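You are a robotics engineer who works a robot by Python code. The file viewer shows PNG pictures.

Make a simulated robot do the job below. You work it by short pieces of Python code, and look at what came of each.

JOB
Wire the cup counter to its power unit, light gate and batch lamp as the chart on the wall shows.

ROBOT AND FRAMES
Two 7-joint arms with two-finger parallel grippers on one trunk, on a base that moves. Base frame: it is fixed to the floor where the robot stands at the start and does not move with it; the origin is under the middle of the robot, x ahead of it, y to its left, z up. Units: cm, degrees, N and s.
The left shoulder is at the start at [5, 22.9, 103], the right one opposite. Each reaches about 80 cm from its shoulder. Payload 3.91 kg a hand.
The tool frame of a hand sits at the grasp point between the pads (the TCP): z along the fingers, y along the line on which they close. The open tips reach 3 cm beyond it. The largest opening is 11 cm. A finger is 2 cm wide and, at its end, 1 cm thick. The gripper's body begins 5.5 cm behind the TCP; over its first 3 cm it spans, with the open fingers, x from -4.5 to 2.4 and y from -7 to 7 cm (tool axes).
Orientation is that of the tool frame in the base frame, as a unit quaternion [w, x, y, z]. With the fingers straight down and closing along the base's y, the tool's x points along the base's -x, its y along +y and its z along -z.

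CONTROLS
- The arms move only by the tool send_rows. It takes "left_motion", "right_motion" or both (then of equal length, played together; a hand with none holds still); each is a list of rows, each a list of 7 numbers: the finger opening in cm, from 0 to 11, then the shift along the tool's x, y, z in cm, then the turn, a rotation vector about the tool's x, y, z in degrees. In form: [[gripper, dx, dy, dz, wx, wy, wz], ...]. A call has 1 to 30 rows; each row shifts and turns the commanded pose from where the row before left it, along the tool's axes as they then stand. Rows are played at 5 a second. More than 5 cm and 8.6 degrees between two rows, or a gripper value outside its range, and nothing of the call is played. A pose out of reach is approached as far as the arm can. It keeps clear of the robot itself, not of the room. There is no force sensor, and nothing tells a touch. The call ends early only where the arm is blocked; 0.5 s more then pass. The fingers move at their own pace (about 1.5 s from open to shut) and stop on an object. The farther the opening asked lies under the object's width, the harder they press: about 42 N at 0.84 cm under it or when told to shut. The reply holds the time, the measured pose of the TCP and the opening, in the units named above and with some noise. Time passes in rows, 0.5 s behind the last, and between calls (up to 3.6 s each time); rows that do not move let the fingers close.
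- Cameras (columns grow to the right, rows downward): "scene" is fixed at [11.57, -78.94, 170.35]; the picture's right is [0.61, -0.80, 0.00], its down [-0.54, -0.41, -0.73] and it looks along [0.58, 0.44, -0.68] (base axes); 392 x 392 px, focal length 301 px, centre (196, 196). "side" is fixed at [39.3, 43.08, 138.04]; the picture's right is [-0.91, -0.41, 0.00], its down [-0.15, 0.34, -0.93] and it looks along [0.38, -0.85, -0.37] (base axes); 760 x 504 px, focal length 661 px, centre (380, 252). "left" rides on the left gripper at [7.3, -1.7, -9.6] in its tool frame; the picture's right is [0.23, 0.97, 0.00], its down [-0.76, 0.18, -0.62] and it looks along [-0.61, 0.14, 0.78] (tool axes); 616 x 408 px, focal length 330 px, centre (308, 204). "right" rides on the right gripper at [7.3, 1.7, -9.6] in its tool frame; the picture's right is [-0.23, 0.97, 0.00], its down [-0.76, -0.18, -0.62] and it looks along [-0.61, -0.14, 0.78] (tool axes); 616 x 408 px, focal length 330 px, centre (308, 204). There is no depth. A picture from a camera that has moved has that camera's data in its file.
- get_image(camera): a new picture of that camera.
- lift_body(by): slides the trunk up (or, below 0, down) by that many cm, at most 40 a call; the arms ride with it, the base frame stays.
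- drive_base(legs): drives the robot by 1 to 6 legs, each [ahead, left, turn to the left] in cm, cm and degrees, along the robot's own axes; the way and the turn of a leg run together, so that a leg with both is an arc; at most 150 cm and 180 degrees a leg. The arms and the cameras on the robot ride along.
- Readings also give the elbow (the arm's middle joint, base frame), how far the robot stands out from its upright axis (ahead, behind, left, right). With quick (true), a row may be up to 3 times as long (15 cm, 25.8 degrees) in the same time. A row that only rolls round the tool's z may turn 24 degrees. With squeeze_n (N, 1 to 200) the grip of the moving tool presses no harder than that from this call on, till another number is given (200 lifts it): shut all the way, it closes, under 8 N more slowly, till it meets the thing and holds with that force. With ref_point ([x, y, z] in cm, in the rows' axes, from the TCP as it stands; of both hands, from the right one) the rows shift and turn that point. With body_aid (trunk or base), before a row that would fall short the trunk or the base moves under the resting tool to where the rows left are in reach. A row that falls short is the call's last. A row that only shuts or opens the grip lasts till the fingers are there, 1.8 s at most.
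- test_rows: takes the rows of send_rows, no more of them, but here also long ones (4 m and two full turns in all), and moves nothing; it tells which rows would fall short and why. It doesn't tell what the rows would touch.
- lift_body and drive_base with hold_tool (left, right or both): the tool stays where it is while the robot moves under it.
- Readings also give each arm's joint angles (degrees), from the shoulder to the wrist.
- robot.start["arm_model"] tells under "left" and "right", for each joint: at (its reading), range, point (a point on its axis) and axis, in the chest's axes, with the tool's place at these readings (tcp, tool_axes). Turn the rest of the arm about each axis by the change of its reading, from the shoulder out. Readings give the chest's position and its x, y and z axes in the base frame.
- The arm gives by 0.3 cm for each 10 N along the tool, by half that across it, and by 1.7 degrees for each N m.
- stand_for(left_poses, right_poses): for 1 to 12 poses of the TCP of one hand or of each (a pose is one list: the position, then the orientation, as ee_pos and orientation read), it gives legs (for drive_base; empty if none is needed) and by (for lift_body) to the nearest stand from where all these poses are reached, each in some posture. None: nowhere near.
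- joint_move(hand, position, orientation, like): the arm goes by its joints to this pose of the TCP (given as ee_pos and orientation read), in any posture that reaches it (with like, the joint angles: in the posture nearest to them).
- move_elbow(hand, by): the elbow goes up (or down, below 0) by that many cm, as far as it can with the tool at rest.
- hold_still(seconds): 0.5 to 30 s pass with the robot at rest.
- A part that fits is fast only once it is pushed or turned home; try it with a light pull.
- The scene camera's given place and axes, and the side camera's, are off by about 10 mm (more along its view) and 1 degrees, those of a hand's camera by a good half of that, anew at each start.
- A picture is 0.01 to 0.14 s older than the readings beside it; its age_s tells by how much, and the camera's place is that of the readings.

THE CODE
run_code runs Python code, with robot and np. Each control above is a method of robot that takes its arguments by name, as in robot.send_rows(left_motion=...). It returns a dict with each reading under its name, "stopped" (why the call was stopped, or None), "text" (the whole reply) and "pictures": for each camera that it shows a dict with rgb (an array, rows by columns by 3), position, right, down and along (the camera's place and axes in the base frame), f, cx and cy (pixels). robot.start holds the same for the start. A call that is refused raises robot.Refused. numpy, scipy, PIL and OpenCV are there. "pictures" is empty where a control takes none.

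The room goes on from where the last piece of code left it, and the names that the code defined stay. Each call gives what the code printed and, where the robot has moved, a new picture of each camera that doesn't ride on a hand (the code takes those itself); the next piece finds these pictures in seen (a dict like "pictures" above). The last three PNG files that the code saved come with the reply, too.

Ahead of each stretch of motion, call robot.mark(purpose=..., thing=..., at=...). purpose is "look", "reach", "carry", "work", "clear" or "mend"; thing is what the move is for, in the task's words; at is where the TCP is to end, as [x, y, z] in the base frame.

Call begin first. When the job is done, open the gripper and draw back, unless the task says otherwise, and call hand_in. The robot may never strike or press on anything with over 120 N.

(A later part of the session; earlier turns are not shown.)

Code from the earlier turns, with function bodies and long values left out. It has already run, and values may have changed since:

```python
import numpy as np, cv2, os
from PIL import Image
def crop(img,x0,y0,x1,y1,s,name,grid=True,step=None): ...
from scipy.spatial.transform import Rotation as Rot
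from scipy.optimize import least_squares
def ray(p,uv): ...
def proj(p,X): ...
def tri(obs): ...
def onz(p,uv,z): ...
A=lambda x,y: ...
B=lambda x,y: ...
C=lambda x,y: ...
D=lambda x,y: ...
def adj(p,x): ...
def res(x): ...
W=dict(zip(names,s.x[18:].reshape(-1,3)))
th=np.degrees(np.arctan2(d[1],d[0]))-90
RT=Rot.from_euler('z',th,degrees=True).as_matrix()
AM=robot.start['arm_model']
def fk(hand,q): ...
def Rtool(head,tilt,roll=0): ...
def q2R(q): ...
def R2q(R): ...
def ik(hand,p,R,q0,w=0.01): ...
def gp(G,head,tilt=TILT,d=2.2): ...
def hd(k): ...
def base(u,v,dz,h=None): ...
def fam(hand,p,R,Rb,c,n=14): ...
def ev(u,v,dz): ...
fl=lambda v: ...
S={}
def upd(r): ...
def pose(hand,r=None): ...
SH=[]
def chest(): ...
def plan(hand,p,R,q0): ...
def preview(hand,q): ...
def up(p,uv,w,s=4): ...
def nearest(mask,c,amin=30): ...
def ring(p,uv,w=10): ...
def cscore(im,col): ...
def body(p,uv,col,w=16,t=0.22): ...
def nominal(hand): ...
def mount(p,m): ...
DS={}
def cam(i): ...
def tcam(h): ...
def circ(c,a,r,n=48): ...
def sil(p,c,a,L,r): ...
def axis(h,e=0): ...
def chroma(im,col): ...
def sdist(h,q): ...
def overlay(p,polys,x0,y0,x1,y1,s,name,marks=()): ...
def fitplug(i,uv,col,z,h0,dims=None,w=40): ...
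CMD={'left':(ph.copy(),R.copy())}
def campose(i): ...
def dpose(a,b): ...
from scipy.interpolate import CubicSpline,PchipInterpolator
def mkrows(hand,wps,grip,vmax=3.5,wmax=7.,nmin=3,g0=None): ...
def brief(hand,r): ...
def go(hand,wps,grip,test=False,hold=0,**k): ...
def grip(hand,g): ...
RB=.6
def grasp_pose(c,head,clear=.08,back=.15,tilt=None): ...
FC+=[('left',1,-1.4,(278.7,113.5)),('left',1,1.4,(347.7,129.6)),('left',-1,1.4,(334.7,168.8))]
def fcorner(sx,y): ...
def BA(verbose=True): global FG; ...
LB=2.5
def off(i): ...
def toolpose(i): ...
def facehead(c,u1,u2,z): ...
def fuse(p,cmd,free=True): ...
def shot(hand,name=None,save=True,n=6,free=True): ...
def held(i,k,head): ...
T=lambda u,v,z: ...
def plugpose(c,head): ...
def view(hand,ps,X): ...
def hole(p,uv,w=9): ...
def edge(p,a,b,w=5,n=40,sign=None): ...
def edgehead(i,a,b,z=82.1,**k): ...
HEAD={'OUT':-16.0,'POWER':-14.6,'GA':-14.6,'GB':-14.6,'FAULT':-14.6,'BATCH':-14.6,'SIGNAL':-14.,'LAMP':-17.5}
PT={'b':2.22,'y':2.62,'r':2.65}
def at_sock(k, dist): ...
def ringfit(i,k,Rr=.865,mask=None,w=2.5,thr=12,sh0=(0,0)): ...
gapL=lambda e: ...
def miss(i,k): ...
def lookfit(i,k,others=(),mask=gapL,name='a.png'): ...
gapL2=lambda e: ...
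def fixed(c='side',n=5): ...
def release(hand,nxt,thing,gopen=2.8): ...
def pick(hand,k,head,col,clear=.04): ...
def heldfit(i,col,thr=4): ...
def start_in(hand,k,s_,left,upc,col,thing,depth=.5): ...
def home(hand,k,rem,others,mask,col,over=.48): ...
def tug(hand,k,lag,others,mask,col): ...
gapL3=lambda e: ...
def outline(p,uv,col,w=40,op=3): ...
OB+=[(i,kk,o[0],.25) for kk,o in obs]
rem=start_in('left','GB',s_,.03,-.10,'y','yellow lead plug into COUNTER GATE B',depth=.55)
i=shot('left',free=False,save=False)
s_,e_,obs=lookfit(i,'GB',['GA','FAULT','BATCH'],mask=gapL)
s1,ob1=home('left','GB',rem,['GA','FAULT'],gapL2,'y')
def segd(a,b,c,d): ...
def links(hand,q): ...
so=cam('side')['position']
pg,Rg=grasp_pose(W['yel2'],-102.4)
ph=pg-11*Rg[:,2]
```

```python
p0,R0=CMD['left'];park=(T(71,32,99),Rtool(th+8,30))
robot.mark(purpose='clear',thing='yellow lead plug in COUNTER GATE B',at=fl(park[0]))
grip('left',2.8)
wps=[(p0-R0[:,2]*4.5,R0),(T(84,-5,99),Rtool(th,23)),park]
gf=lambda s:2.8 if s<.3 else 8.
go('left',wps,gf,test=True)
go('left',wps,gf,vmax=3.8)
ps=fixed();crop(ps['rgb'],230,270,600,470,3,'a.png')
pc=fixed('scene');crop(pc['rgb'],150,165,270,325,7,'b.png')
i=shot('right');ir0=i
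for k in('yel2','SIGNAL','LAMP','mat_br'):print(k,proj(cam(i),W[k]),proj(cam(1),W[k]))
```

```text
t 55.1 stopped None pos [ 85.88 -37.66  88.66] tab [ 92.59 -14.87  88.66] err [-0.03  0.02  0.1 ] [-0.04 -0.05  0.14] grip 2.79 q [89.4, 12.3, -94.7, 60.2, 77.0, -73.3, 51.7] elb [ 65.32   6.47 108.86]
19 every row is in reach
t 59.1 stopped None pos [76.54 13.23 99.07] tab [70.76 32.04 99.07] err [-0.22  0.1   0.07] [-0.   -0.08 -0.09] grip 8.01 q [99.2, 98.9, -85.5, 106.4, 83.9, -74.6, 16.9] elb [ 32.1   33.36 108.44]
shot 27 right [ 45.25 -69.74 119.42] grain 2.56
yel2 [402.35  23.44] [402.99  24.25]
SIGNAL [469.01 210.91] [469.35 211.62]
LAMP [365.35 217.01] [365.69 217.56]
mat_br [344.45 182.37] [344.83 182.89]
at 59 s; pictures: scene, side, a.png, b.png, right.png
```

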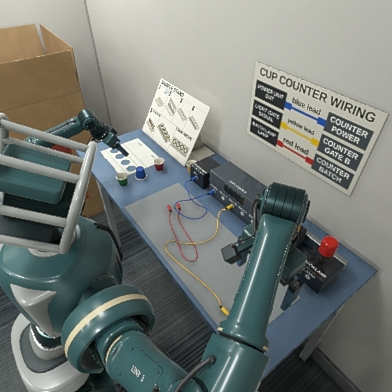

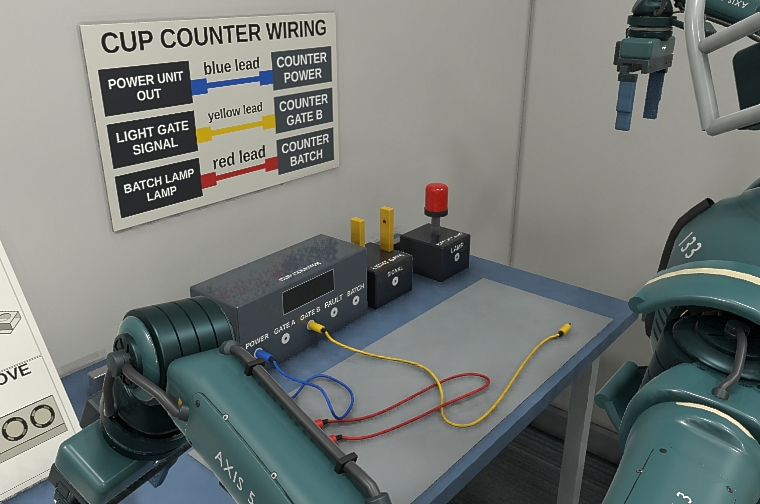

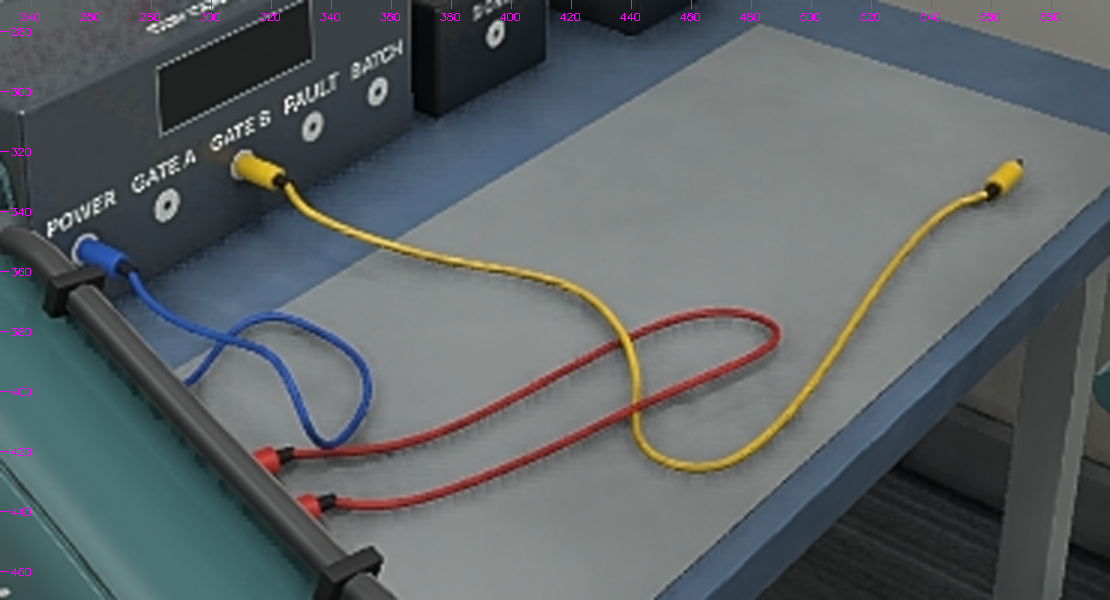

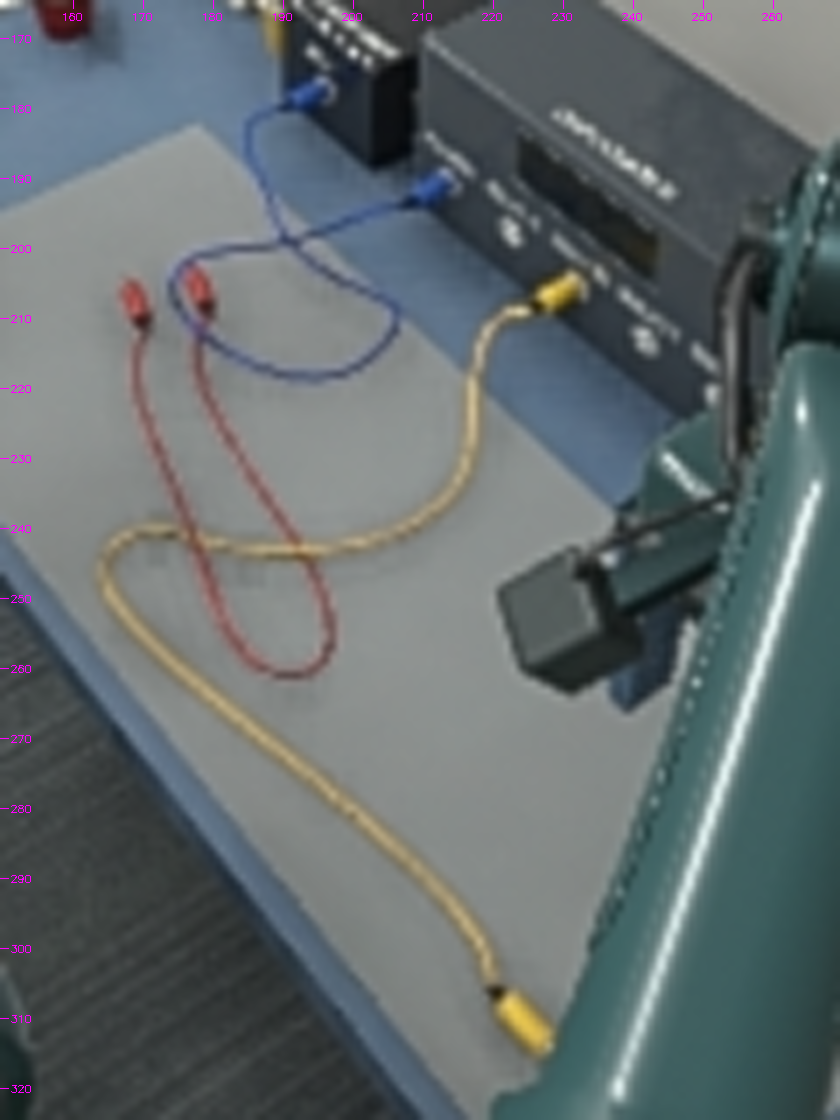

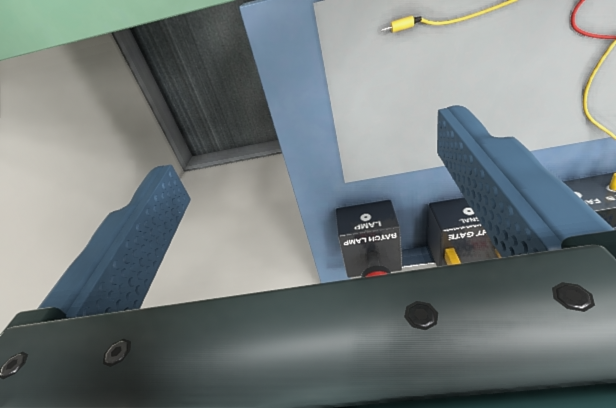

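```python
for q0 in([122,38,-117,124,104,-90,165],[120,39,-114,124,-78,93,-15]):
    q,e=plan('right',ph,Rg,q0);print(np.round(q),e);preview('right',q)
# blue loop in 3D: match each side-view point with the scene curve
ps=fixed();pc=fixed('scene')
sidept=[(275,361),(283,372),(295,380),(306,383),(316,386),(324,393),(329,404),(334,415),(339,418.5),(347,412),(352.5,400),(348,387),(335,378),(321,374.5),(310,378),(303,386)]
sc2=np.array([(150+x/7,165+y/7) for x,y in[(410,200),(350,218),(290,240),(230,250),(190,258),(174,285),(182,320),(210,350),(260,372),(320,377),(370,358),(398,318),(370,295),(320,265),(290,240),(265,195),(248,150)]])
tt=np.linspace(0,len(sc2)-1,400);cv=CubicSpline(np.arange(len(sc2)),sc2)(tt)
for uv in sidept:
    rs=[tri([(ps,uv),(pc,c)]) for c in cv];er=np.array([np.linalg.norm(r[1][0]) for r in rs]);
    c=[j for j in range(1,399) if er[j]<=er[j-1] and er[j]<er[j+1] and er[j]<2.5 and 81.5<rs[j][0][2]<95]
    print(uv,[(round(tt[j],1),np.round(rs[j][0]@RT,1).tolist()) for j in c])
print(W['red1']@RT,W['red2']@RT)
```

```text
[ 124.   38. -117.  124.  105.  -91.  164.] 0.0005326258534979105
0.0 [ 61.38 -56.16 119.44] [ 0. -0. -1.] [ 36.1  -68.17 127.43]
0.12 [ 63.43 -53.04 119.35] [ 0.23  0.6  -0.77] [ 32.27 -71.48 122.11]
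0.25 [ 66.91 -51.74 123.71] [ 0.42  0.88 -0.2 ] [ 31.6  -73.64 115.9 ]
0.38 [ 72.01 -53.21 127.04] [0.56 0.77 0.3 ] [ 34.1  -74.51 110.42]
0.5 [ 78.83 -52.3  125.06] [0.73 0.55 0.4 ] [ 39.04 -74.07 107.09]
0.62 [ 83.76 -44.92 117.97] [0.85 0.51 0.11] [ 45.06 -72.37 106.79]
0.75 [ 81.93 -35.41 107.92] [ 0.73  0.54 -0.41] [ 50.63 -69.56 109.67]
0.88 [ 73.82 -32.96  98.46] [ 0.39  0.28 -0.88] [ 54.35 -65.84 115.17]
1.0 [ 64.45 -40.19  95.78] [ 0.01 -0.33 -0.95] [ 55.24 -61.43 122.19]
[ 121.   39. -113.  124.  -77.   93.  -15.] 0.00023137336481359326
0.0 [ 61.38 -56.16 119.44] [ 0. -0. -1.] [ 36.1  -68.17 127.43]
0.12 [ 59.63 -61.76 115.18] [ 0.03  0.13 -0.99] [ 32.34 -71.45 122.19]
0.25 [ 59.49 -63.27 109.4 ] [ 0.03  0.27 -0.96] [ 31.61 -73.6  116.08]
0.38 [ 61.09 -60.68 104.03] [-0.    0.38 -0.93] [ 33.97 -74.5  110.61]
0.5 [ 63.29 -55.09 100.35] [-0.07  0.42 -0.91] [ 38.72 -74.12 107.15]
0.62 [ 64.72 -48.34  98.37] [-0.14  0.36 -0.92] [ 44.65 -72.51 106.57]
0.75 [ 64.87 -42.54  97.22] [-0.16  0.2  -0.97] [ 50.27 -69.81 109.09]
0.88 [ 64.41 -39.49  96.21] [-0.11 -0.04 -0.99] [ 54.23 -66.19 114.22]
1.0 [ 64.45 -40.19  95.78] [ 0.01 -0.33 -0.95] [ 55.57 -61.89 120.97]
(275, 361) [(np.float64(0.2), [91.3, -3.5, 86.3])]
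(283, 372) [(np.float64(1.0), [88.7, -2.5, 85.9]), (np.float64(15.6), [84.3, 1.4, 89.6])]
(295, 380) [(np.float64(1.6), [85.9, -2.1, 85.9]), (np.float64(14.6), [84.3, -0.6, 87.3])]
(306, 383) [(np.float64(2.2), [83.6, -2.0, 86.4]), (np.float64(11.9), [87.7, -6.0, 82.6]), (np.float64(13.2), [85.0, -3.4, 85.1]), (np.float64(13.4), [84.8, -3.1, 85.4]), (np.float64(13.5), [84.6, -3.0, 85.5]), (np.float64(13.8), [84.3, -2.6, 85.9])]
(316, 386) [(np.float64(2.7), [81.4, -1.7, 87.0])]
(324, 393) [(np.float64(3.6), [79.1, -0.9, 87.3])]
(329, 404) [(np.float64(4.5), [77.7, -0.3, 86.4])]
(334, 415) [(np.float64(5.3), [77.1, -0.5, 84.9])]
(339, 418.5) [(np.float64(5.8), [76.9, -1.2, 84.0])]
(347, 412) [(np.float64(6.0), [76.4, -2.3, 84.6]), (np.float64(6.7), [77.1, -3.3, 83.6]), (np.float64(6.9), [77.3, -3.6, 83.3])]
(352.5, 400) [(np.float64(5.6), [75.8, -2.7, 86.6]), (np.float64(8.5), [80.2, -7.7, 82.0])]
(348, 387) [(np.float64(4.7), [76.2, -2.4, 88.6]), (np.float64(9.5), [82.6, -9.5, 82.3])]
(335, 378) [(np.float64(3.4), [78.6, -2.5, 88.9]), (np.float64(10.3), [85.2, -9.6, 82.7])]
(321, 374.5) [(np.float64(2.4), [81.7, -3.0, 88.0]), (np.float64(10.9), [87.2, -8.6, 83.0]), (np.float64(11.3), [87.1, -8.3, 83.4]), (np.float64(11.5), [86.9, -8.1, 83.6]), (np.float64(12.3), [85.4, -6.6, 85.0]), (np.float64(12.6), [84.9, -6.0, 85.4]), (np.float64(12.8), [84.5, -5.6, 85.8]), (np.float64(12.9), [84.2, -5.3, 86.1]), (np.float64(13.1), [83.8, -4.9, 86.5]), (np.float64(13.3), [83.6, -4.7, 86.7])]
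(310, 378) [(np.float64(2.1), [83.4, -2.6, 87.0]), (np.float64(11.7), [87.5, -6.8, 83.1]), (np.float64(11.9), [87.3, -6.6, 83.3]), (np.float64(13.5), [84.2, -3.4, 86.2]), (np.float64(13.9), [83.8, -3.0, 86.7])]
(303, 386) [(np.float64(2.2), [83.9, -1.7, 86.0]), (np.float64(11.8), [88.1, -5.8, 82.0]), (np.float64(12.0), [87.8, -5.5, 82.3]), (np.float64(13.2), [85.2, -3.0, 84.8]), (np.float64(13.4), [85.1, -2.8, 84.9]), (np.float64(13.5), [84.9, -2.6, 85.1]), (np.float64(13.6), [84.8, -2.5, 85.3]), (np.float64(13.7), [84.7, -2.4, 85.4])]
[79.75  0.84 82.76] [76.11  2.19 82.75]
at 59 s; pictures: none, as the robot has not moved
```

```python
pr,Rr_=campose(ir0);CMD['right']=(np.mean([campose(1)[0],campose(ir0)[0]],0)+[0,0,.05],Rot.from_matrix([campose(1)[1],campose(ir0)[1]]).mean().as_matrix())
def longrows(hand,wps,g):
    pp,Rp=CMD[hand];rows=[]
    for pn,Rn in wps:
        rows.append([float(g)]+[float(x) for x in np.r_[(pn-pp)@Rp,np.degrees(Rot.from_matrix(Rp.T@Rn).as_rotvec())]]);pp,Rp=pn,Rn
    return rows
mid=(T(63,-48,107),Rtool(-102.4,8))
seq=[mid,(ph,Rg),(pg,Rg),(pg+[0,0,3],Rg),plugpose(T(76,-42,88.5),th-50),at_sock('SIGNAL',3.2),at_sock('SIGNAL',1.0)]
print(robot.test_rows(right_motion=longrows('right',seq,2.8))['text'])
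print(robot.test_rows(right_motion=longrows('right',seq[:3],2.8))['text'])
for X in[(35,-74,83.7),(25,-70,83.7),(45,-80,83.7),(35,-74,100)]:print(X,view('right',mid,T(*X)),view('right',(T(62,-52,114),Rtool(-102.4,8)),T(*X)))
```

```text
right hand would fall short: row 6, 7 (row 6: joint 1, 2 at its end (1 is at the shoulder); short by 10.6 cm and 33.0 degrees; another posture of the arm reaches the last pose; with body_aid the robot looks for a place from which the rows are in reach)
every row is in reach
(35, -74, 83.7) [150.75 237.3 ] [157.06 185.4 ]
(25, -70, 83.7) [ 72.28 229.76] [ 81.84 176.38]
(45, -80, 83.7) [228.61 251.8 ] [231.81 202.34]
(35, -74, 100) [107.63 348.35] [117.8  276.43]
at 59 s; pictures: scene, side
```

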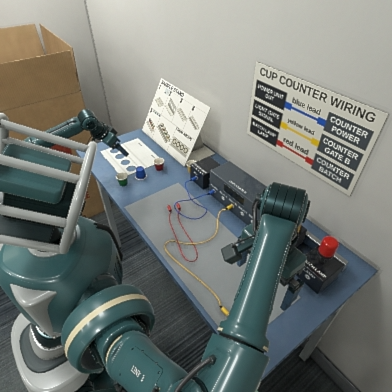

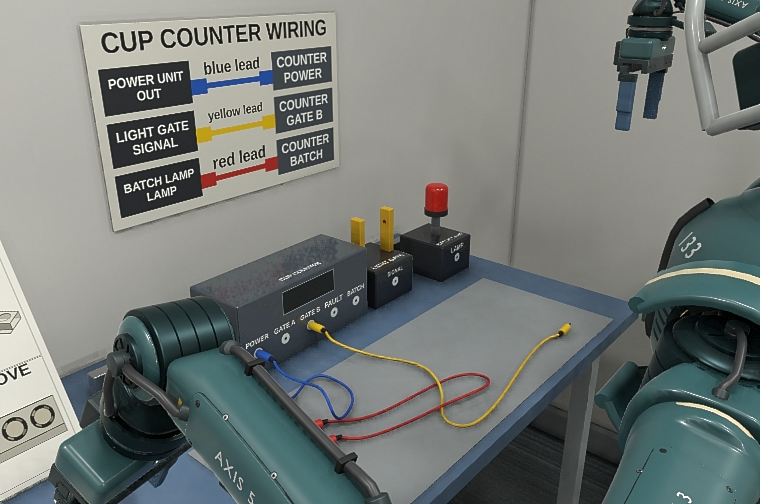

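```python
robot.mark(purpose='reach',thing='second yellow lead plug',at=fl(pg))
mid=(T(62,-50,113),Rtool(-102.4,9))
go('right',[mid],2.8,vmax=3.5,wmax=7.5)
i=shot('right');im1=i
print([(X,proj(cam(i),T(*X))) for X in[(35,-74,83.7),(25,-70,83.7),(45,-80,83.7)]],proj(cam(i),W['yel2']))
q,e=plan('right',ph,Rg,[122,38,-117,124,104,-90,165]);print(q);preview('right',q)
```

```text
t 62.4 stopped None pos [ 47.41 -63.98 112.99] tab [ 61.97 -50.01 112.99] err [-0.03 -0.   -0.01] [ 0.04  0.13 -0.4 ] grip 2.76 q [-6.6, 135.5, 32.4, 113.8, -47.6, 93.4, -53.6] elb [ 37.38 -64.64 131.41]
shot 28 right [ 47.41 -63.98 112.99] grain 3.06
  fused-cmd [ 0.05  0.   -0.  ] [ 0.08  0.09 -0.29]
[((35, -74, 83.7), array([162.03, 195.33])), ((25, -70, 83.7), array([ 88.06, 187.28])), ((45, -80, 83.7), array([235.6 , 210.88]))] [313.76 -97.48]
[ 123.61   37.71 -116.7   123.74  104.59  -90.63  164.27]
0.0 [ 62.15 -49.89 113.02] [ 0.   -0.15 -0.99] [ 37.68 -64.52 131.28]
0.12 [ 63.51 -47.45 114.43] [ 0.22  0.5  -0.84] [ 32.27 -69.12 126.25]
0.25 [ 67.   -47.35 120.03] [ 0.47  0.83 -0.31] [ 30.21 -72.42 119.51]
0.38 [ 71.79 -50.53 123.82] [0.66 0.73 0.18] [ 31.88 -74.21 112.94]
0.5 [ 77.82 -51.29 121.59] [0.81 0.52 0.27] [ 36.67 -74.41 108.37]
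0.62 [ 82.06 -45.24 114.52] [ 0.88  0.48 -0.01] [ 43.14 -73.05 107.08]
0.75 [ 80.17 -36.52 105.46] [ 0.72  0.5  -0.48] [ 49.47 -70.28 109.43]
0.88 [ 72.74 -33.94  97.52] [ 0.37  0.25 -0.9 ] [ 53.91 -66.31 114.89]
1.0 [ 64.45 -40.19  95.78] [ 0.01 -0.33 -0.95] [ 55.26 -61.43 122.2 ]
at 62 s; pictures: scene, side, right.png
```

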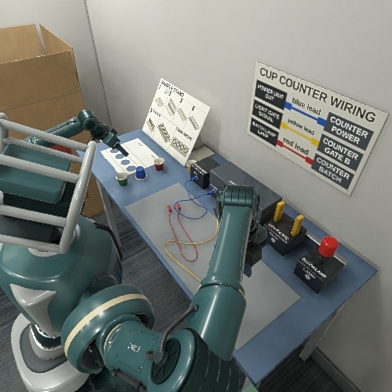

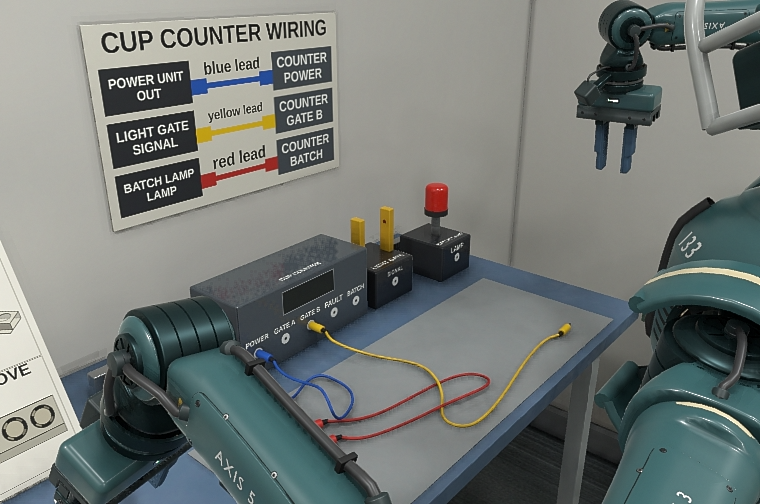

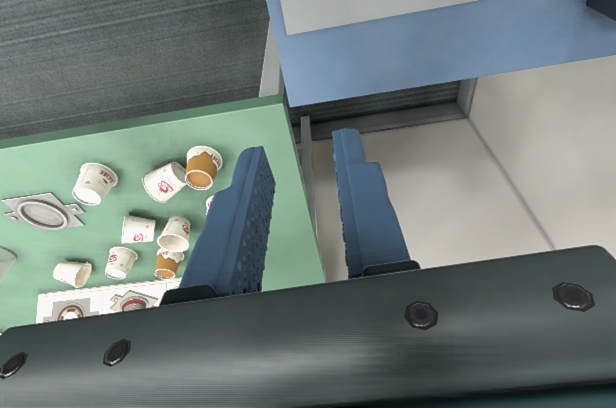

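```python
try:
    r=upd(robot.joint_move(hand='right',position=fl(ph),orientation=R2q(Rg),like=fl(q)));CMD['right']=(ph.copy(),Rg.copy());brief('right',r)
    i=shot('right');print(proj(cam(i),W['yel2']),proj(cam(i),W['mat_br']),proj(cam(i),W['LAMP']))
    o=fitplug(i,proj(cam(i),W['yel2']),'y',W['yel2'][2],-102.4,w=40)
    overlay(SH[i],[o[3]],230,20,390,200,6,'a.png',[o[2]]);
except robot.Refused as e:print('refused',e)
```

```text
refused it found no way there; nothing moved
at 62 s; pictures: scene, side
```

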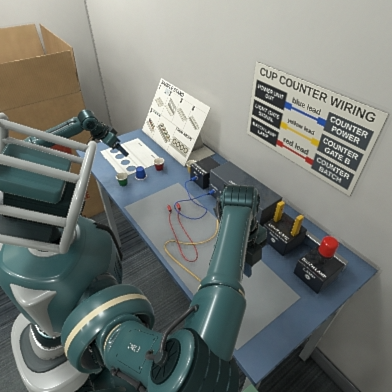

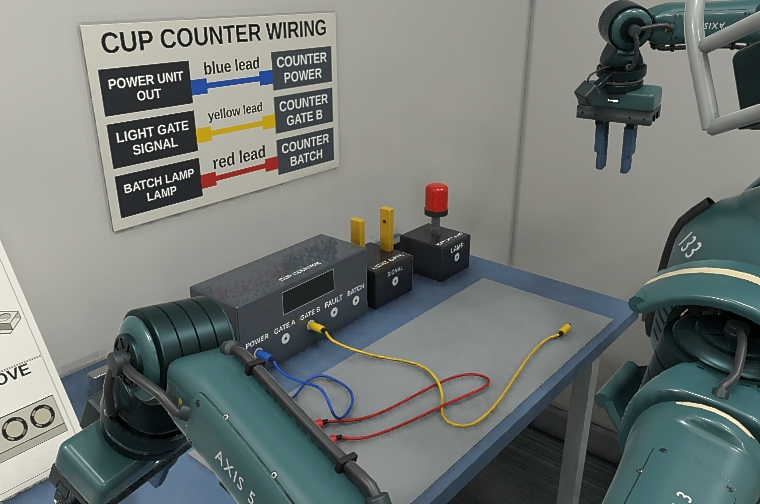

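```python
def dev(hand,q):
    Rb,c=chest();q0=np.array(S[hand+'_joint angles']);X=np.array([Rb@fk(hand,q0+(q-q0)*s)[0]+c for s in np.linspace(0,1,25)])
    a,b=X[0],X[-1];t=np.clip((X-a)@(b-a)/((b-a)@(b-a)),0,1);return np.linalg.norm(X-a-np.outer(t,b-a),axis=1).max(),(X@RT).max(0),(X@RT).min(0)
def planq3(hand,p,R,q0,q3):
    Rb,c=chest();rg=np.array(AM[hand]['range']);pp,RR=(p-c)@Rb,Rb.T@R
    def f(q):
        t,Rq,_=fk(hand,q);return np.r_[t-pp,np.degrees(Rot.from_matrix(Rq@RR.T).as_rotvec())*.5,(q[2]-q3)*.05]
    s=least_squares(f,np.clip(q0,rg[:,0]+.1,rg[:,1]-.1),bounds=(rg[:,0],rg[:,1]));return s.x,np.linalg.norm(s.fun[:6])
for (u,v,z,h,tl) in[(64.45,-40.2,95.8,-102.4,19),(67,-40,97,-95,19),(69,-40,98,-90,19),(66,-39,101,-95,25)]:
    for q3 in(-117,-105,-95):
        q,e=planq3('right',T(u,v,z),Rtool(h,tl),[110,40,-110,124,90,-92,160],q3);print((u,v,z,h,tl),np.round(q),round(e,2),*dev('right',q),np.round(links('right',q)[1]@RT))
```

```text
(64.45, -40.2, 95.8, -102.4, 19) [ 124.   38. -117.  124.  105.  -90.  164.] 0.0 20.287304629651267 [ 82.21 -33.65 123.82] [ 62.15 -51.67  95.37] [ 55. -61. 122.]
(64.45, -40.2, 95.8, -102.4, 19) [ 113.   41. -105.  124.  100.  -99.  166.] 0.0 20.276570948057344 [ 82.73 -36.18 124.25] [ 62.15 -53.38  95.38] [ 56. -63. 118.]
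(64.45, -40.2, 95.8, -102.4, 19) [ 104.   42.  -95.  124.   97. -106.  167.] 0.0 20.535314194620195 [ 82.93 -37.78 124.6 ] [ 62.15 -54.72  95.33] [ 57. -63. 114.]
(67, -40, 97, -95, 19) [ 125.   36. -117.  120.  104.  -90.  154.] 0.0 20.871693642874007 [ 83.63 -34.31 124.32] [ 62.15 -52.88  96.58] [ 55. -61. 123.]
(67, -40, 97, -95, 19) [ 114.   40. -105.  120.   99.  -99.  156.] 0.0 21.18563902053835 [ 84.07 -36.71 124.84] [ 62.15 -54.7   96.61] [ 57. -62. 119.]
(67, -40, 97, -95, 19) [ 105.   41.  -95.  120.   95. -106.  156.] 0.0 21.608609736345194 [ 84.2  -38.12 125.26] [ 62.15 -56.09  96.57] [ 57. -63. 115.]
(69, -40, 98, -90, 19) [ 125.   36. -117.  116.  103.  -90.  146.] 0.0 21.308277437303065 [ 84.78 -34.92 124.7 ] [ 62.15 -53.96  97.57] [ 55. -61. 123.]
(69, -40, 98, -90, 19) [ 115.   39. -105.  116.   98.  -99.  148.] 0.0 21.950141162718516 [ 85.11 -37.35 125.3 ] [ 62.15 -55.87  97.62] [ 57. -62. 119.]
(69, -40, 98, -90, 19) [ 106.   40.  -95.  116.   94. -106.  148.] 0.0 22.53673154428319 [ 85.18 -38.58 125.77] [ 62.15 -57.3   97.59] [ 57. -62. 116.]
(66, -39, 101, -95, 25) [ 132.   31. -117.  119.  110.  -95.  155.] 0.0 21.798841024490883 [ 83.4  -31.87 126.34] [ 62.15 -52.62 100.17] [ 55. -58. 126.]
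(66, -39, 101, -95, 25) [ 121.   34. -105.  119.  105. -105.  158.] 0.0 21.82690577297512 [ 84.07 -34.66 126.76] [ 62.15 -54.54 100.2 ] [ 57. -60. 122.]
(66, -39, 101, -95, 25) [ 112.   36.  -95.  119.  101. -112.  160.] 0.0 22.04704286837156 [ 84.31 -36.33 127.12] [ 62.15 -56.06 100.14] [ 58. -60. 118.]
at 62 s; pictures: none, as the robot has not moved
```

```python
res_=[]
for u in(62.5,64.5):
  for z in(91,93,96):
    for v in(-43,-41,-38):
      for tl in(12,19,26):
        for q3 in(-130,-120,-110):
            q,e=planq3('right',T(u,v,z),Rtool(-101,tl),[115,40,-115,124,100,-92,160],q3)
            if e<.05:
                d=dev('right',q);res_.append((d[0],u,v,z,tl,np.round(q),d[2][2]))
res_.sort(key=lambda x:x[0])
for x in res_[:12]:print(x)
print([x for x in res_ if x[1]==64.5 and x[4]==19][:6])
```

```text
(np.float64(18.00059322967013), 62.5, -43, 93, 12, array([ 114.,   52., -110.,  131.,   97.,  -91.,  161.]), np.float64(93.00064763775117))
(np.float64(18.020716471729067), 62.5, -43, 91, 12, array([ 110.,   52., -110.,  131.,   93.,  -90.,  162.]), np.float64(91.00064753775403))
(np.float64(18.03475944859696), 62.5, -43, 96, 12, array([ 120.,   52., -110.,  130.,  102.,  -93.,  160.]), np.float64(96.00064778775115))
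(np.float64(18.069719036023546), 62.5, -43, 91, 12, array([ 119.,   49., -120.,  131.,   95.,  -84.,  162.]), np.float64(91.00064753775118))
(np.float64(18.11767115543803), 62.5, -43, 93, 12, array([ 123.,   49., -120.,  131.,   99.,  -85.,  160.]), np.float64(93.00064763775647))
(np.float64(18.25348423733147), 62.5, -43, 96, 12, array([ 129.,   49., -120.,  130.,  105.,  -87.,  158.]), np.float64(95.9805464899232))
(np.float64(18.462264140446273), 62.5, -41, 91, 12, array([ 110.,   47., -110.,  130.,   94.,  -89.,  166.]), np.float64(91.00049513737729))
(np.float64(18.483068528649888), 62.5, -41, 93, 12, array([ 114.,   47., -110.,  130.,   98.,  -90.,  164.]), np.float64(93.0004952373728))
(np.float64(18.589851983497446), 62.5, -41, 96, 12, array([ 120.,   47., -110.,  129.,  104.,  -91.,  163.]), np.float64(96.00049538737429))
(np.float64(18.63707879859768), 62.5, -43, 91, 12, array([ 128.,   45., -130.,  131.,   99.,  -77.,  161.]), np.float64(91.00064753775106))
(np.float64(18.643238297245947), 62.5, -43, 93, 19, array([ 113.,   47., -110.,  130.,   95.,  -96.,  165.]), np.float64(92.68254459981205))
(np.float64(18.650877027423206), 62.5, -43, 91, 19, array([ 109.,   47., -110.,  131.,   91.,  -96.,  166.]), np.float64(90.72269627436802))
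[(np.float64(19.228127647304643), 64.5, -43, 91, 19, array([ 117.,   43., -120.,  126.,   94.,  -88.,  163.]), np.float64(90.66233185743792)), (np.float64(19.345336832972205), 64.5, -43, 93, 19, array([ 121.,   43., -120.,  126.,   98.,  -89.,  161.]), np.float64(92.61521465901656)), (np.float64(19.393833979224222), 64.5, -43, 91, 19, array([ 108.,   46., -110.,  126.,   91.,  -95.,  163.]), np.float64(90.7062241526279)), (np.float64(19.418095336340063), 64.5, -43, 93, 19, array([ 112.,   46., -110.,  126.,   95.,  -96.,  162.]), np.float64(92.65790382339998)), (np.float64(19.55169511794306), 64.5, -43, 96, 19, array([ 118.,   46., -110.,  125.,  100.,  -98.,  160.]), np.float64(95.5790608874278)), (np.float64(19.58166408414171), 64.5, -43, 96, 19, array([ 127.,   43., -120.,  125.,  103.,  -90.,  159.]), np.float64(95.53704861599245))]
at 62 s; pictures: none, as the robot has not moved
```

```python
ph,Rh=T(63.5,-42,93.5),Rtool(-101,14)
q,e=planq3('right',ph,Rh,[115,46,-113,128,98,-92,162],-113);print(np.round(q),dev('right',q))
try:
    r=upd(robot.joint_move(hand='right',position=fl(ph),orientation=R2q(Rh),like=fl(q)));CMD['right']=(ph.copy(),Rh.copy());brief('right',r)
    i=shot('right');print(proj(cam(i),W['yel2']),proj(cam(i),W['mat_br']),proj(cam(i),W['LAMP']))
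    o=fitplug(i,proj(cam(i),W['yel2']),'y',W['yel2'][2],-102.4,w=40)
    overlay(SH[i],[o[3]],230,20,390,200,6,'a.png',[o[2]]);
except robot.Refused as e:print('refused',e)
```

```text
[ 117.   47. -113.  128.   98.  -90.  162.] (np.float64(18.820301308905496), array([ 81.05, -37.38, 122.66]), array([ 62.15, -51.95,  93.45]))
t 67.5 stopped None pos [ 50.93 -56.64  93.61] tab [ 63.53 -42.02  93.61] err [ 0.02 -0.03  0.11] [ 0.06  0.19 -0.06] grip 2.76 q [113.7, 47.6, -109.7, 127.8, 97.4, -92.4, 162.1] elb [ 53.86 -65.59 117.27]
shot 29 right [ 50.93 -56.64  93.61] grain 1.28
  fused-cmd [ 0.03  0.01 -0.02] [ 0.12  0.13 -0.04]
[320.95  93.14] [601.86 160.03] [733.82 166.42]
29 y c [ 51.23 -59.66  82.76] head -102.96 dims [2.44 0.61] med 0.18
at 68 s; pictures: scene, side, right.png, a.png
```

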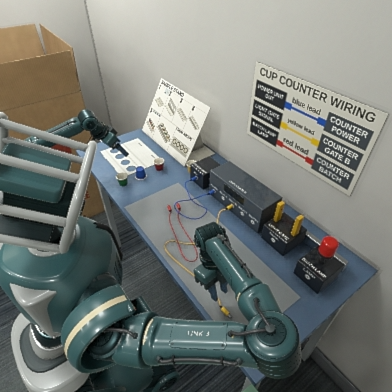

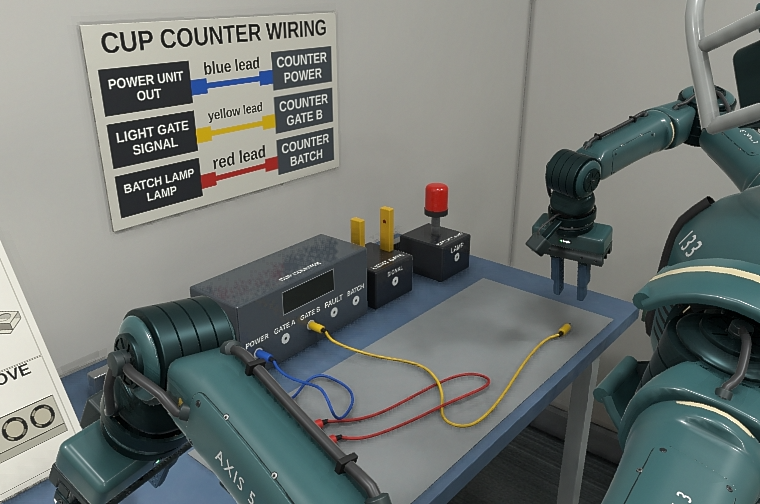

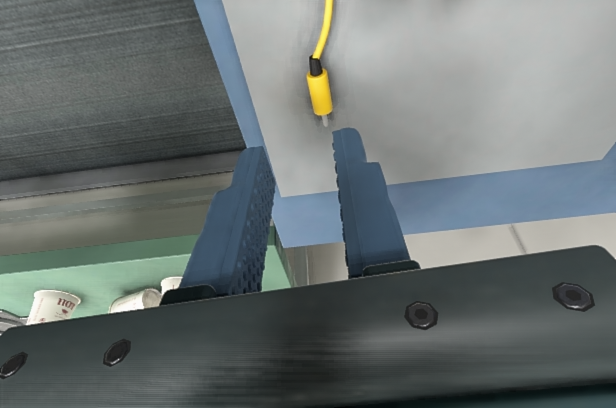

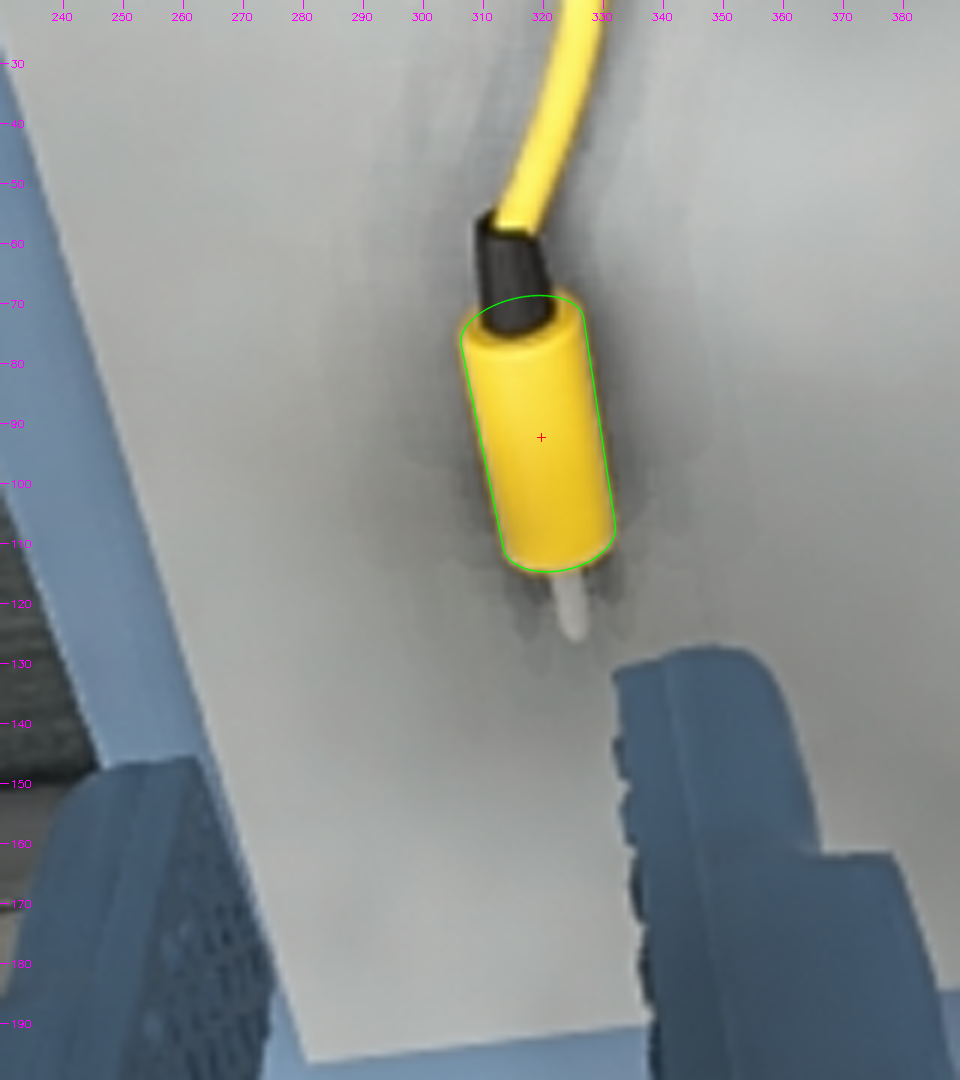

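```python
FC+=[('right',1,1.4,(331.7,131.7)),('right',1,-1.4,(262.5,146.0))]
OB+=[(29,'yel2',o[2],.3)]
a1=edge(SH[29],(420,181),(590,161));a2=edge(SH[29],(606,156),(615,143),w=3,n=10)
def isect(a,b):
    s=np.linalg.solve(np.stack([a[1]-a[0],b[0]-b[1]],1),b[0]-a[0]);return a[0]+s[0]*(a[1]-a[0])
print(isect(a1,a2));OB.append((29,'mat_br',isect(a1,a2),1.))
BA(['yel2','SIGNAL'])
hy=-102.6
pg,Rg=grasp_pose(W['yel2'],hy,clear=.05)
print(robot.test_rows(right_motion=longrows('right',[(pg,Rg),(pg+[0,0,3],Rg),plugpose(T(76,-42,88.5),th-50),at_sock('SIGNAL',3.2),at_sock('SIGNAL',.8)],2.8))['text'])
go('right',[(pg+[0,0,2.4]-axis(hy)*.6,Rg)],2.8,vmax=2.0)
i=shot('right');o=fitplug(i,proj(cam(i),W['yel2']),'y',W['yel2'][2],hy,w=45);print(W['yel2'])
overlay(SH[i],[o[3]],230,70,390,210,6,'a.png',[o[2]]);
```

```text
[601.23 159.89]
rms 0.43 MT {'left': array([-0.18,  0.57,  0.39, -0.25,  0.66, -0.22]), 'right': array([ 0.26,  0.05,  0.48,  0.53, -0.03, -0.44])} FG [0.97 2.92 0.05]
SIGNAL [ 82.35 -59.34  86.08] [ 94.62 -36.74  86.08] [0.04 0.05 0.12]
yel2 [ 51.26 -59.69  82.76] [ 64.62 -44.89  82.76] [0.03 0.04 0.12]
DS {20: array([ 0.02, -0.02,  0.01, -0.01, -0.  ,  0.01]), 21: array([-0.01, -0.01,  0.01, -0.01,  0.01, -0.01]), 23: array([ 0.01, -0.01,  0.  ,  0.  , -0.01, -0.01]), 29: array([ 0.02, -0.01,  0.01, -0.02, -0.01,  0.01])}
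fingers 0.62
every row is in reach
t 68.8 stopped None pos [ 51.56 -57.96  87.67] tab [ 64.47 -43.14  87.67] err [-0.08  0.05 -0.07] [-0.16  0.06  0.08] grip 2.76 q [107.5, 44.0, -116.6, 125.3, 87.5, -89.8, 165.8] elb [ 56.27 -64.25 115.26]
shot 30 right [ 51.56 -57.96  87.67] grain 3.28
  fused-cmd [-0.02  0.02 -0.04] [-0.07  0.06  0.04]
30 y c [ 51.22 -59.71  82.76] head -103.06 dims [2.5  0.59] med 0.24
[ 51.26 -59.69  82.76]
at 69 s; pictures: scene, side, right.png, a.png
```

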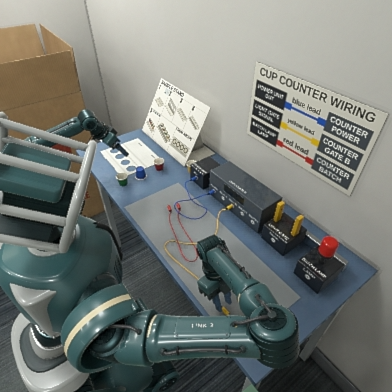

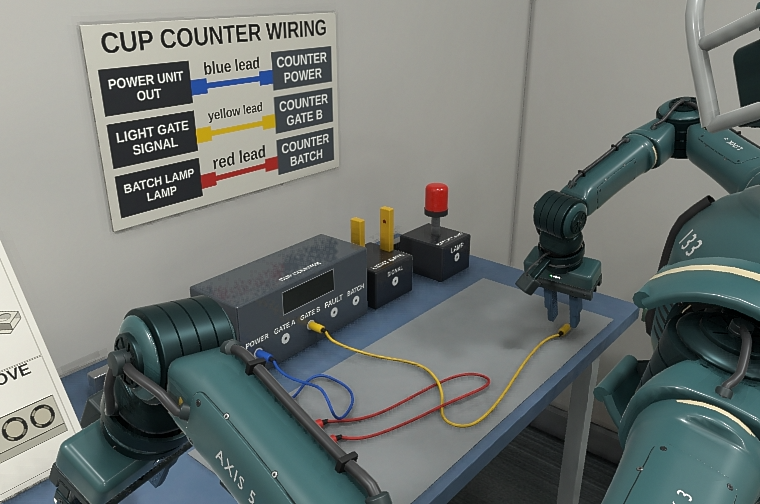

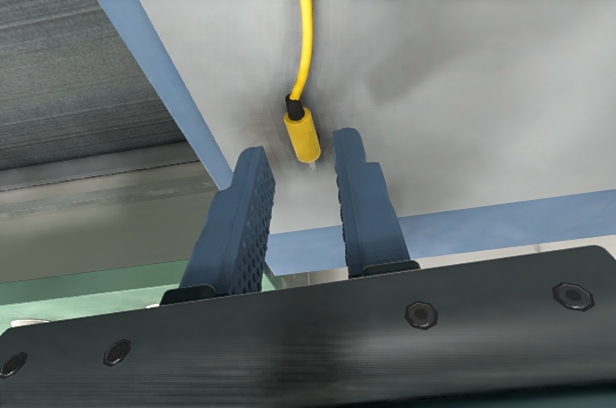

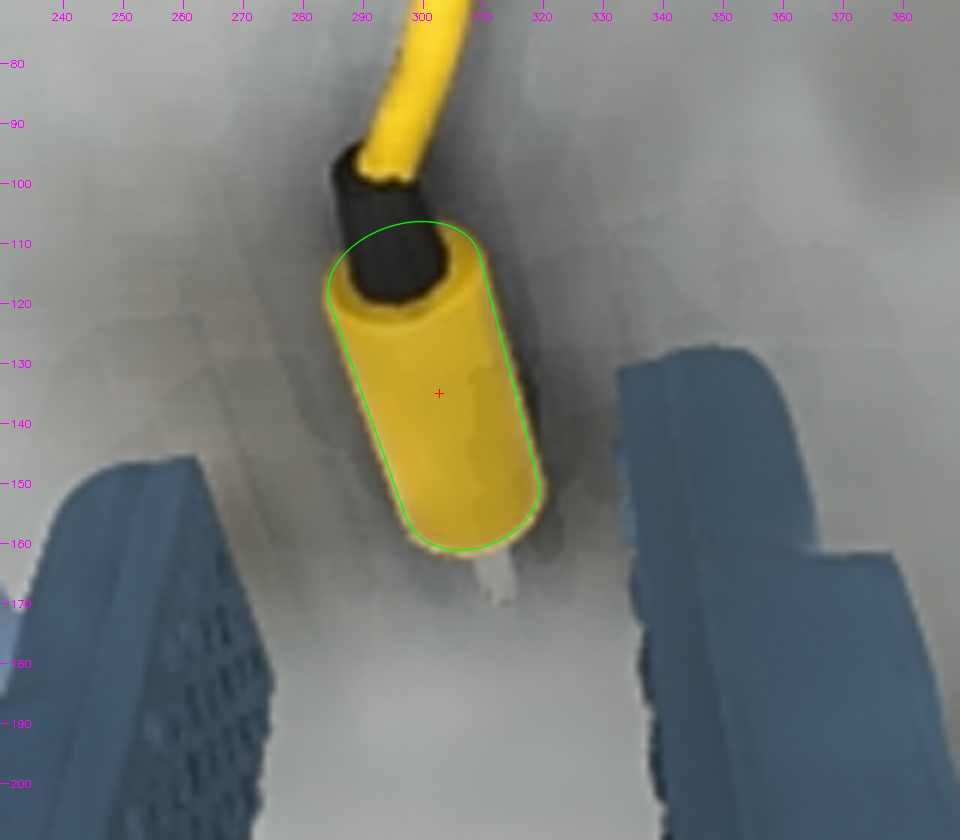

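```python
OB+=[(30,'yel2',o[2],.3)];FC+=[('right',-1,-1.4,(275.3,183.5))]
BA(['yel2']);hy=-102.8
def pick(hand,k,head,col,clear=.04,via=()):
    pg,Rg=grasp_pose(W[k],head,clear=clear)
    go(hand,list(via)+[(pg+[0,0,.05],Rg)],2.8,vmax=1.0)
    i=shot(hand,save=False);o=fitplug(i,proj(cam(i),W[k]),col,W[k][2],head,w=45)
    a=overlay(SH[i],[o[3]],235,95,375,225,5,'a.png',[o[2]])
    grip(hand,0)
    j=shot(hand,save=False,free=False);b=crop(SH[j]['rgb'],235,95,375,225,5,'a.png');Image.fromarray(np.hstack([a,b])).save('a.png')
    return i,j,o
i,j,o=pick('right','yel2',hy,'y')
OB.append((i,'yel2',o[2],.3));BA(['yel2','SIGNAL']);HC,HA=held(i,'yel2',hy);RLIM=309;heldfit(j,'y');ih=i
# face directions of the light gate and the lamp
edgehead(3,(484,126),(515,86));edgehead(0,(195,181.5),(250,192));edgehead(0,(266,196.5),(404,220));edgehead(1,(339,208),(388,200),w=3);edgehead(27,(339,208),(388,200),w=3);edgehead(3,(388,219),(415,179),w=3)
sc=cam('side');print(facehead(sc,A(826,415),A(936,360),82.08),facehead(sc,A(1023,335),A(1108,288),82.08))
```

```text
rms 0.43 MT {'left': array([-0.18,  0.57,  0.38, -0.25,  0.65, -0.22]), 'right': array([ 0.27,  0.04,  0.49,  0.53, -0.03, -0.45])} FG [0.97 2.94 0.06]
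yel2 [ 51.26 -59.69  82.76] [ 64.61 -44.89  82.76] [0.03 0.04 0.11]
DS {21: array([-0.01, -0.01,  0.01, -0.01,  0.01, -0.01]), 23: array([ 0.01, -0.01,  0.  ,  0.  , -0.01, -0.01]), 29: array([ 0.01, -0.01,  0.01, -0.02, -0.01,  0.01]), 30: array([ 0.02,  0.  , -0.01,  0.01, -0.01,  0.01])}
fingers 0.66
t 70.2 stopped None pos [ 51.63 -58.67  85.43] tab [ 64.72 -43.81  85.43] err [ 0.13 -0.07  0.04] [-0.18 -0.1   0.31] grip 2.76 q [104.7, 44.7, -118.5, 124.9, 83.4, -87.8, 165.9] elb [ 56.01 -64.62 114.09]
shot 31 right [ 51.63 -58.67  85.43] grain 1.29
  fused-cmd [ 0.02 -0.04 -0.05] [-0.05 -0.07  0.27]
31 y c [ 51.3  -59.64  82.76] head -102.51 dims [2.54 0.58] med 0.24
t 71.0 stopped None pos [ 51.64 -58.67  85.43] tab [ 64.73 -43.81  85.43] err [ 0.14 -0.07  0.04] [-0.18 -0.1   0.31] grip 1.1 q [104.7, 44.7, -118.5, 124.9, 83.4, -87.8, 165.9] elb [ 56.01 -64.62 114.09]
shot 32 right [ 51.64 -58.67  85.43] grain 1.76
  fused-cmd [ 0.05 -0.08 -0.05] [-0.06 -0.08  0.32]
rms 0.42 MT {'left': array([-0.18,  0.57,  0.39, -0.24,  0.66, -0.21]), 'right': array([ 0.27,  0.05,  0.48,  0.54, -0.03, -0.45])} FG [0.97 2.93 0.06]
SIGNAL [ 82.35 -59.34  86.08] [ 94.62 -36.74  86.08] [0.04 0.05 0.12]
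yel2 [ 51.26 -59.69  82.75] [ 64.62 -44.89  82.75] [0.03 0.04 0.11]
DS {23: array([ 0.01, -0.01,  0.  ,  0.  , -0.01, -0.01]), 29: array([ 0.01, -0.01,  0.01, -0.01, -0.01,  0.01]), 30: array([ 0.02,  0.01, -0.02,  0.01, -0.02,  0.01]), 31: array([-0.02, -0.01,  0.02, -0.02,  0.01, -0.01])}
fingers 0.64
held [-0.15  0.    2.82] [-0.95  0.    0.33] tilt 19.04738849902972
32 held shift along 0.047 side -0.025 yaw -0.16 deg; tip side -0.031 n 58 med 0.08
edge [ 94.68 -41.55  82.1 ] [ 94.8  -37.62  82.1 ] head -16.33
edge [ 94.66 -41.8   82.1 ] [ 94.97 -31.87  82.1 ] head -16.39
edge [ 95.32 -28.83  82.1 ] [95.38 -1.15 82.1 ] head -14.69
edge [ 92.   -57.97  82.1 ] [ 92.24 -49.2   82.1 ] head -16.12
edge [ 92.09 -57.93  82.1 ] [ 92.36 -49.15  82.1 ] head -16.27
edge [ 91.91 -58.13  82.1 ] [ 92.17 -49.69  82.1 ] head -16.33
-18.411591624750542 -16.341514800211684
at 71 s; pictures: scene, side, a.png
```

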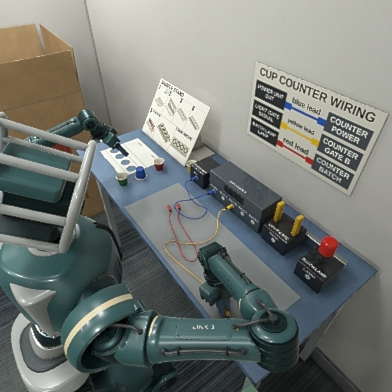

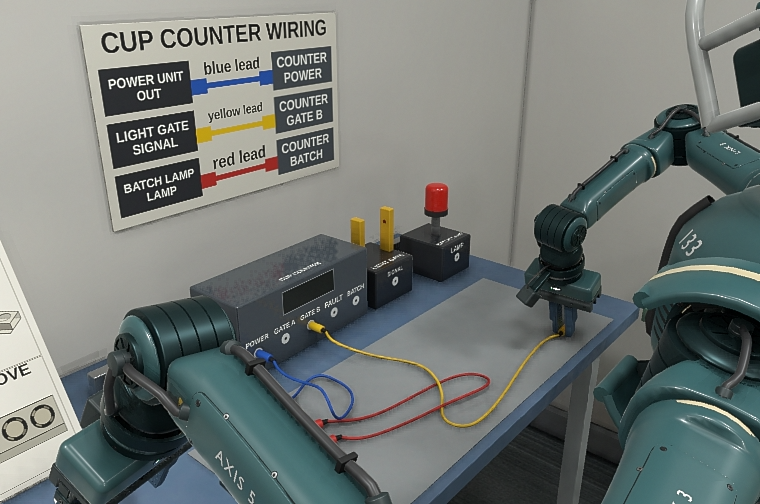

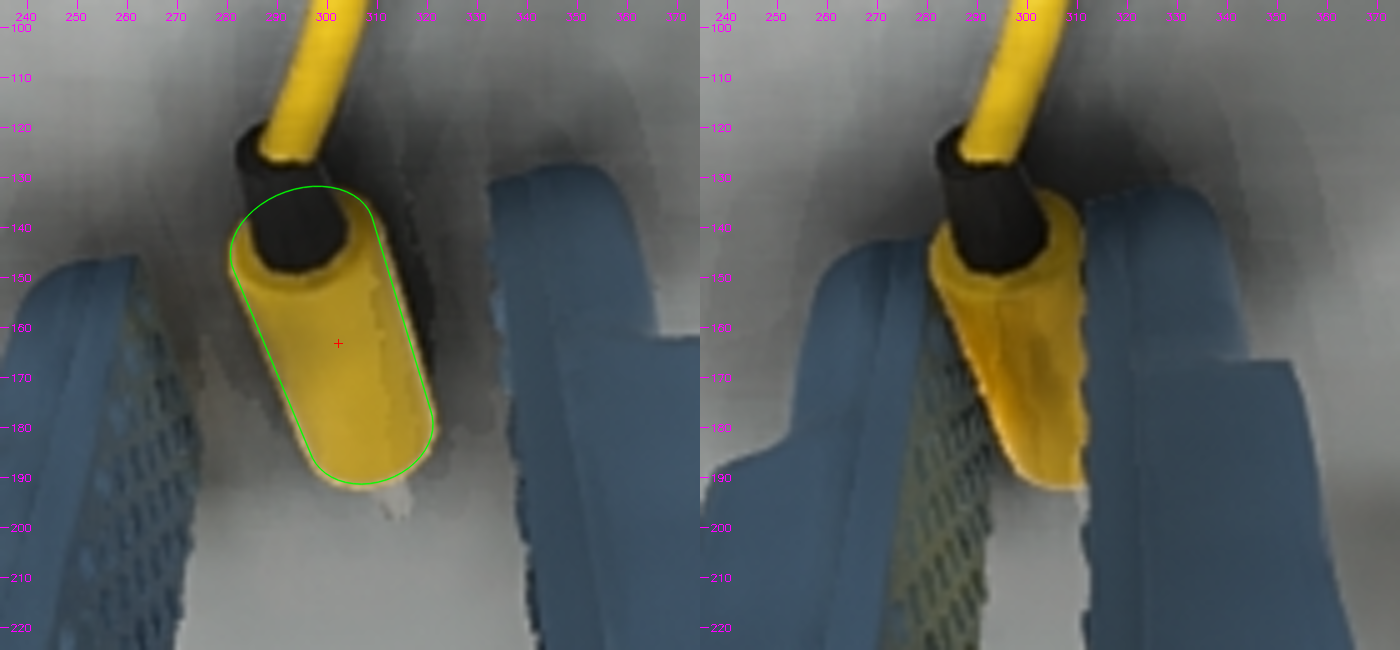

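```python
HEAD['SIGNAL']=HEAD['LAMP']=-16.3
HC=HC+HA*.03
p0,R0=CMD['right'];k='SIGNAL'
robot.mark(purpose='carry',thing='yellow lead plug to LIGHT GATE SIGNAL',at=fl(at_sock(k,1.25)[0]))
wps=[(p0+[0,0,2.5],R0),plugpose(T(72,-43,88.5),th-60),plugpose(T(82,-39,88),th-22),plugpose(T(88.8,-37,86.5),-17.5),at_sock(k,PT['y']+.6)]
go('right',wps,0,vmax=3.0,wmax=6.5,hold=1)
i=shot('right')
gapR=lambda e:294<e[0]<310 and e[1]>194
def lookfit(i,k,others=(),mask=gapL,name='a.png'):
    h=SH[i]['hand'];obs=[]
    for kk in(k,)+tuple(others):
        o=ringfit(i,kk,mask=mask if kk==k else None) if(kk!=k or mask) else None
        if o:obs.append((kk,o))
    def f(x):
        DS[i]=np.r_[x,0,0,0];return np.r_[np.concatenate([(proj(cam(i),W[kk])-o[0])/.25 for kk,o in obs]) if obs else [],x/.07]
    s=least_squares(f,np.zeros(3));f(s.x);print('shift',s.x,'true-cmd (tab)',(toolpose(i)[0]-CMD[h][0])@RT)
    s_,e_=miss(i,k);tc=tcam(h);H=sil(tc,HC,HA,LB,RB);x0,y0=(270,95) if h=='left' else(268,112)
    overlay(SH[i],[o[1] for kk,o in obs]+[H.points[H.vertices],proj(tc,circ(HC+HA*s_,HA,.22))],x0,y0,x0+75,y0+125,8,name,[o[0] for kk,o in obs]);return s_,e_,obs
s_,e_,obs=lookfit(i,k,['BATCH','FAULT'],mask=gapR);heldfit(i,'y');
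```

```text
t 74.8 stopped None pos [ 78.32 -58.2   88.61] tab [ 90.43 -36.65  88.61] err [ 0.11 -0.07 -0.08] [-0.23 -0.11  0.17] grip 1.1 q [98.3, 25.7, -108.5, 74.2, 86.1, -65.4, 51.5] elb [ 61.96 -55.6  112.54]
shot 33 right [ 78.32 -58.2   88.61] grain 1.11
  fused-cmd [ 0.09 -0.02 -0.04] [-0.18 -0.08  0.16]
33 SIGNAL n 53 shift [0.45 1.07] med 0.05
33 BATCH n 160 shift [2.26 0.51] med 0.15
ring not seen
shift [ 0.05 -0.05 -0.1 ] true-cmd (tab) [ 0.15 -0.03 -0.13]
centre to face 3.06 socket is left 0.020 up 0.124 plug head -16.14 elev 0.13
33 held shift along 0.038 side -0.008 yaw -0.51 deg; tip side -0.027 n 58 med 0.17
at 75 s; pictures: scene, side, right.png, a.png
```

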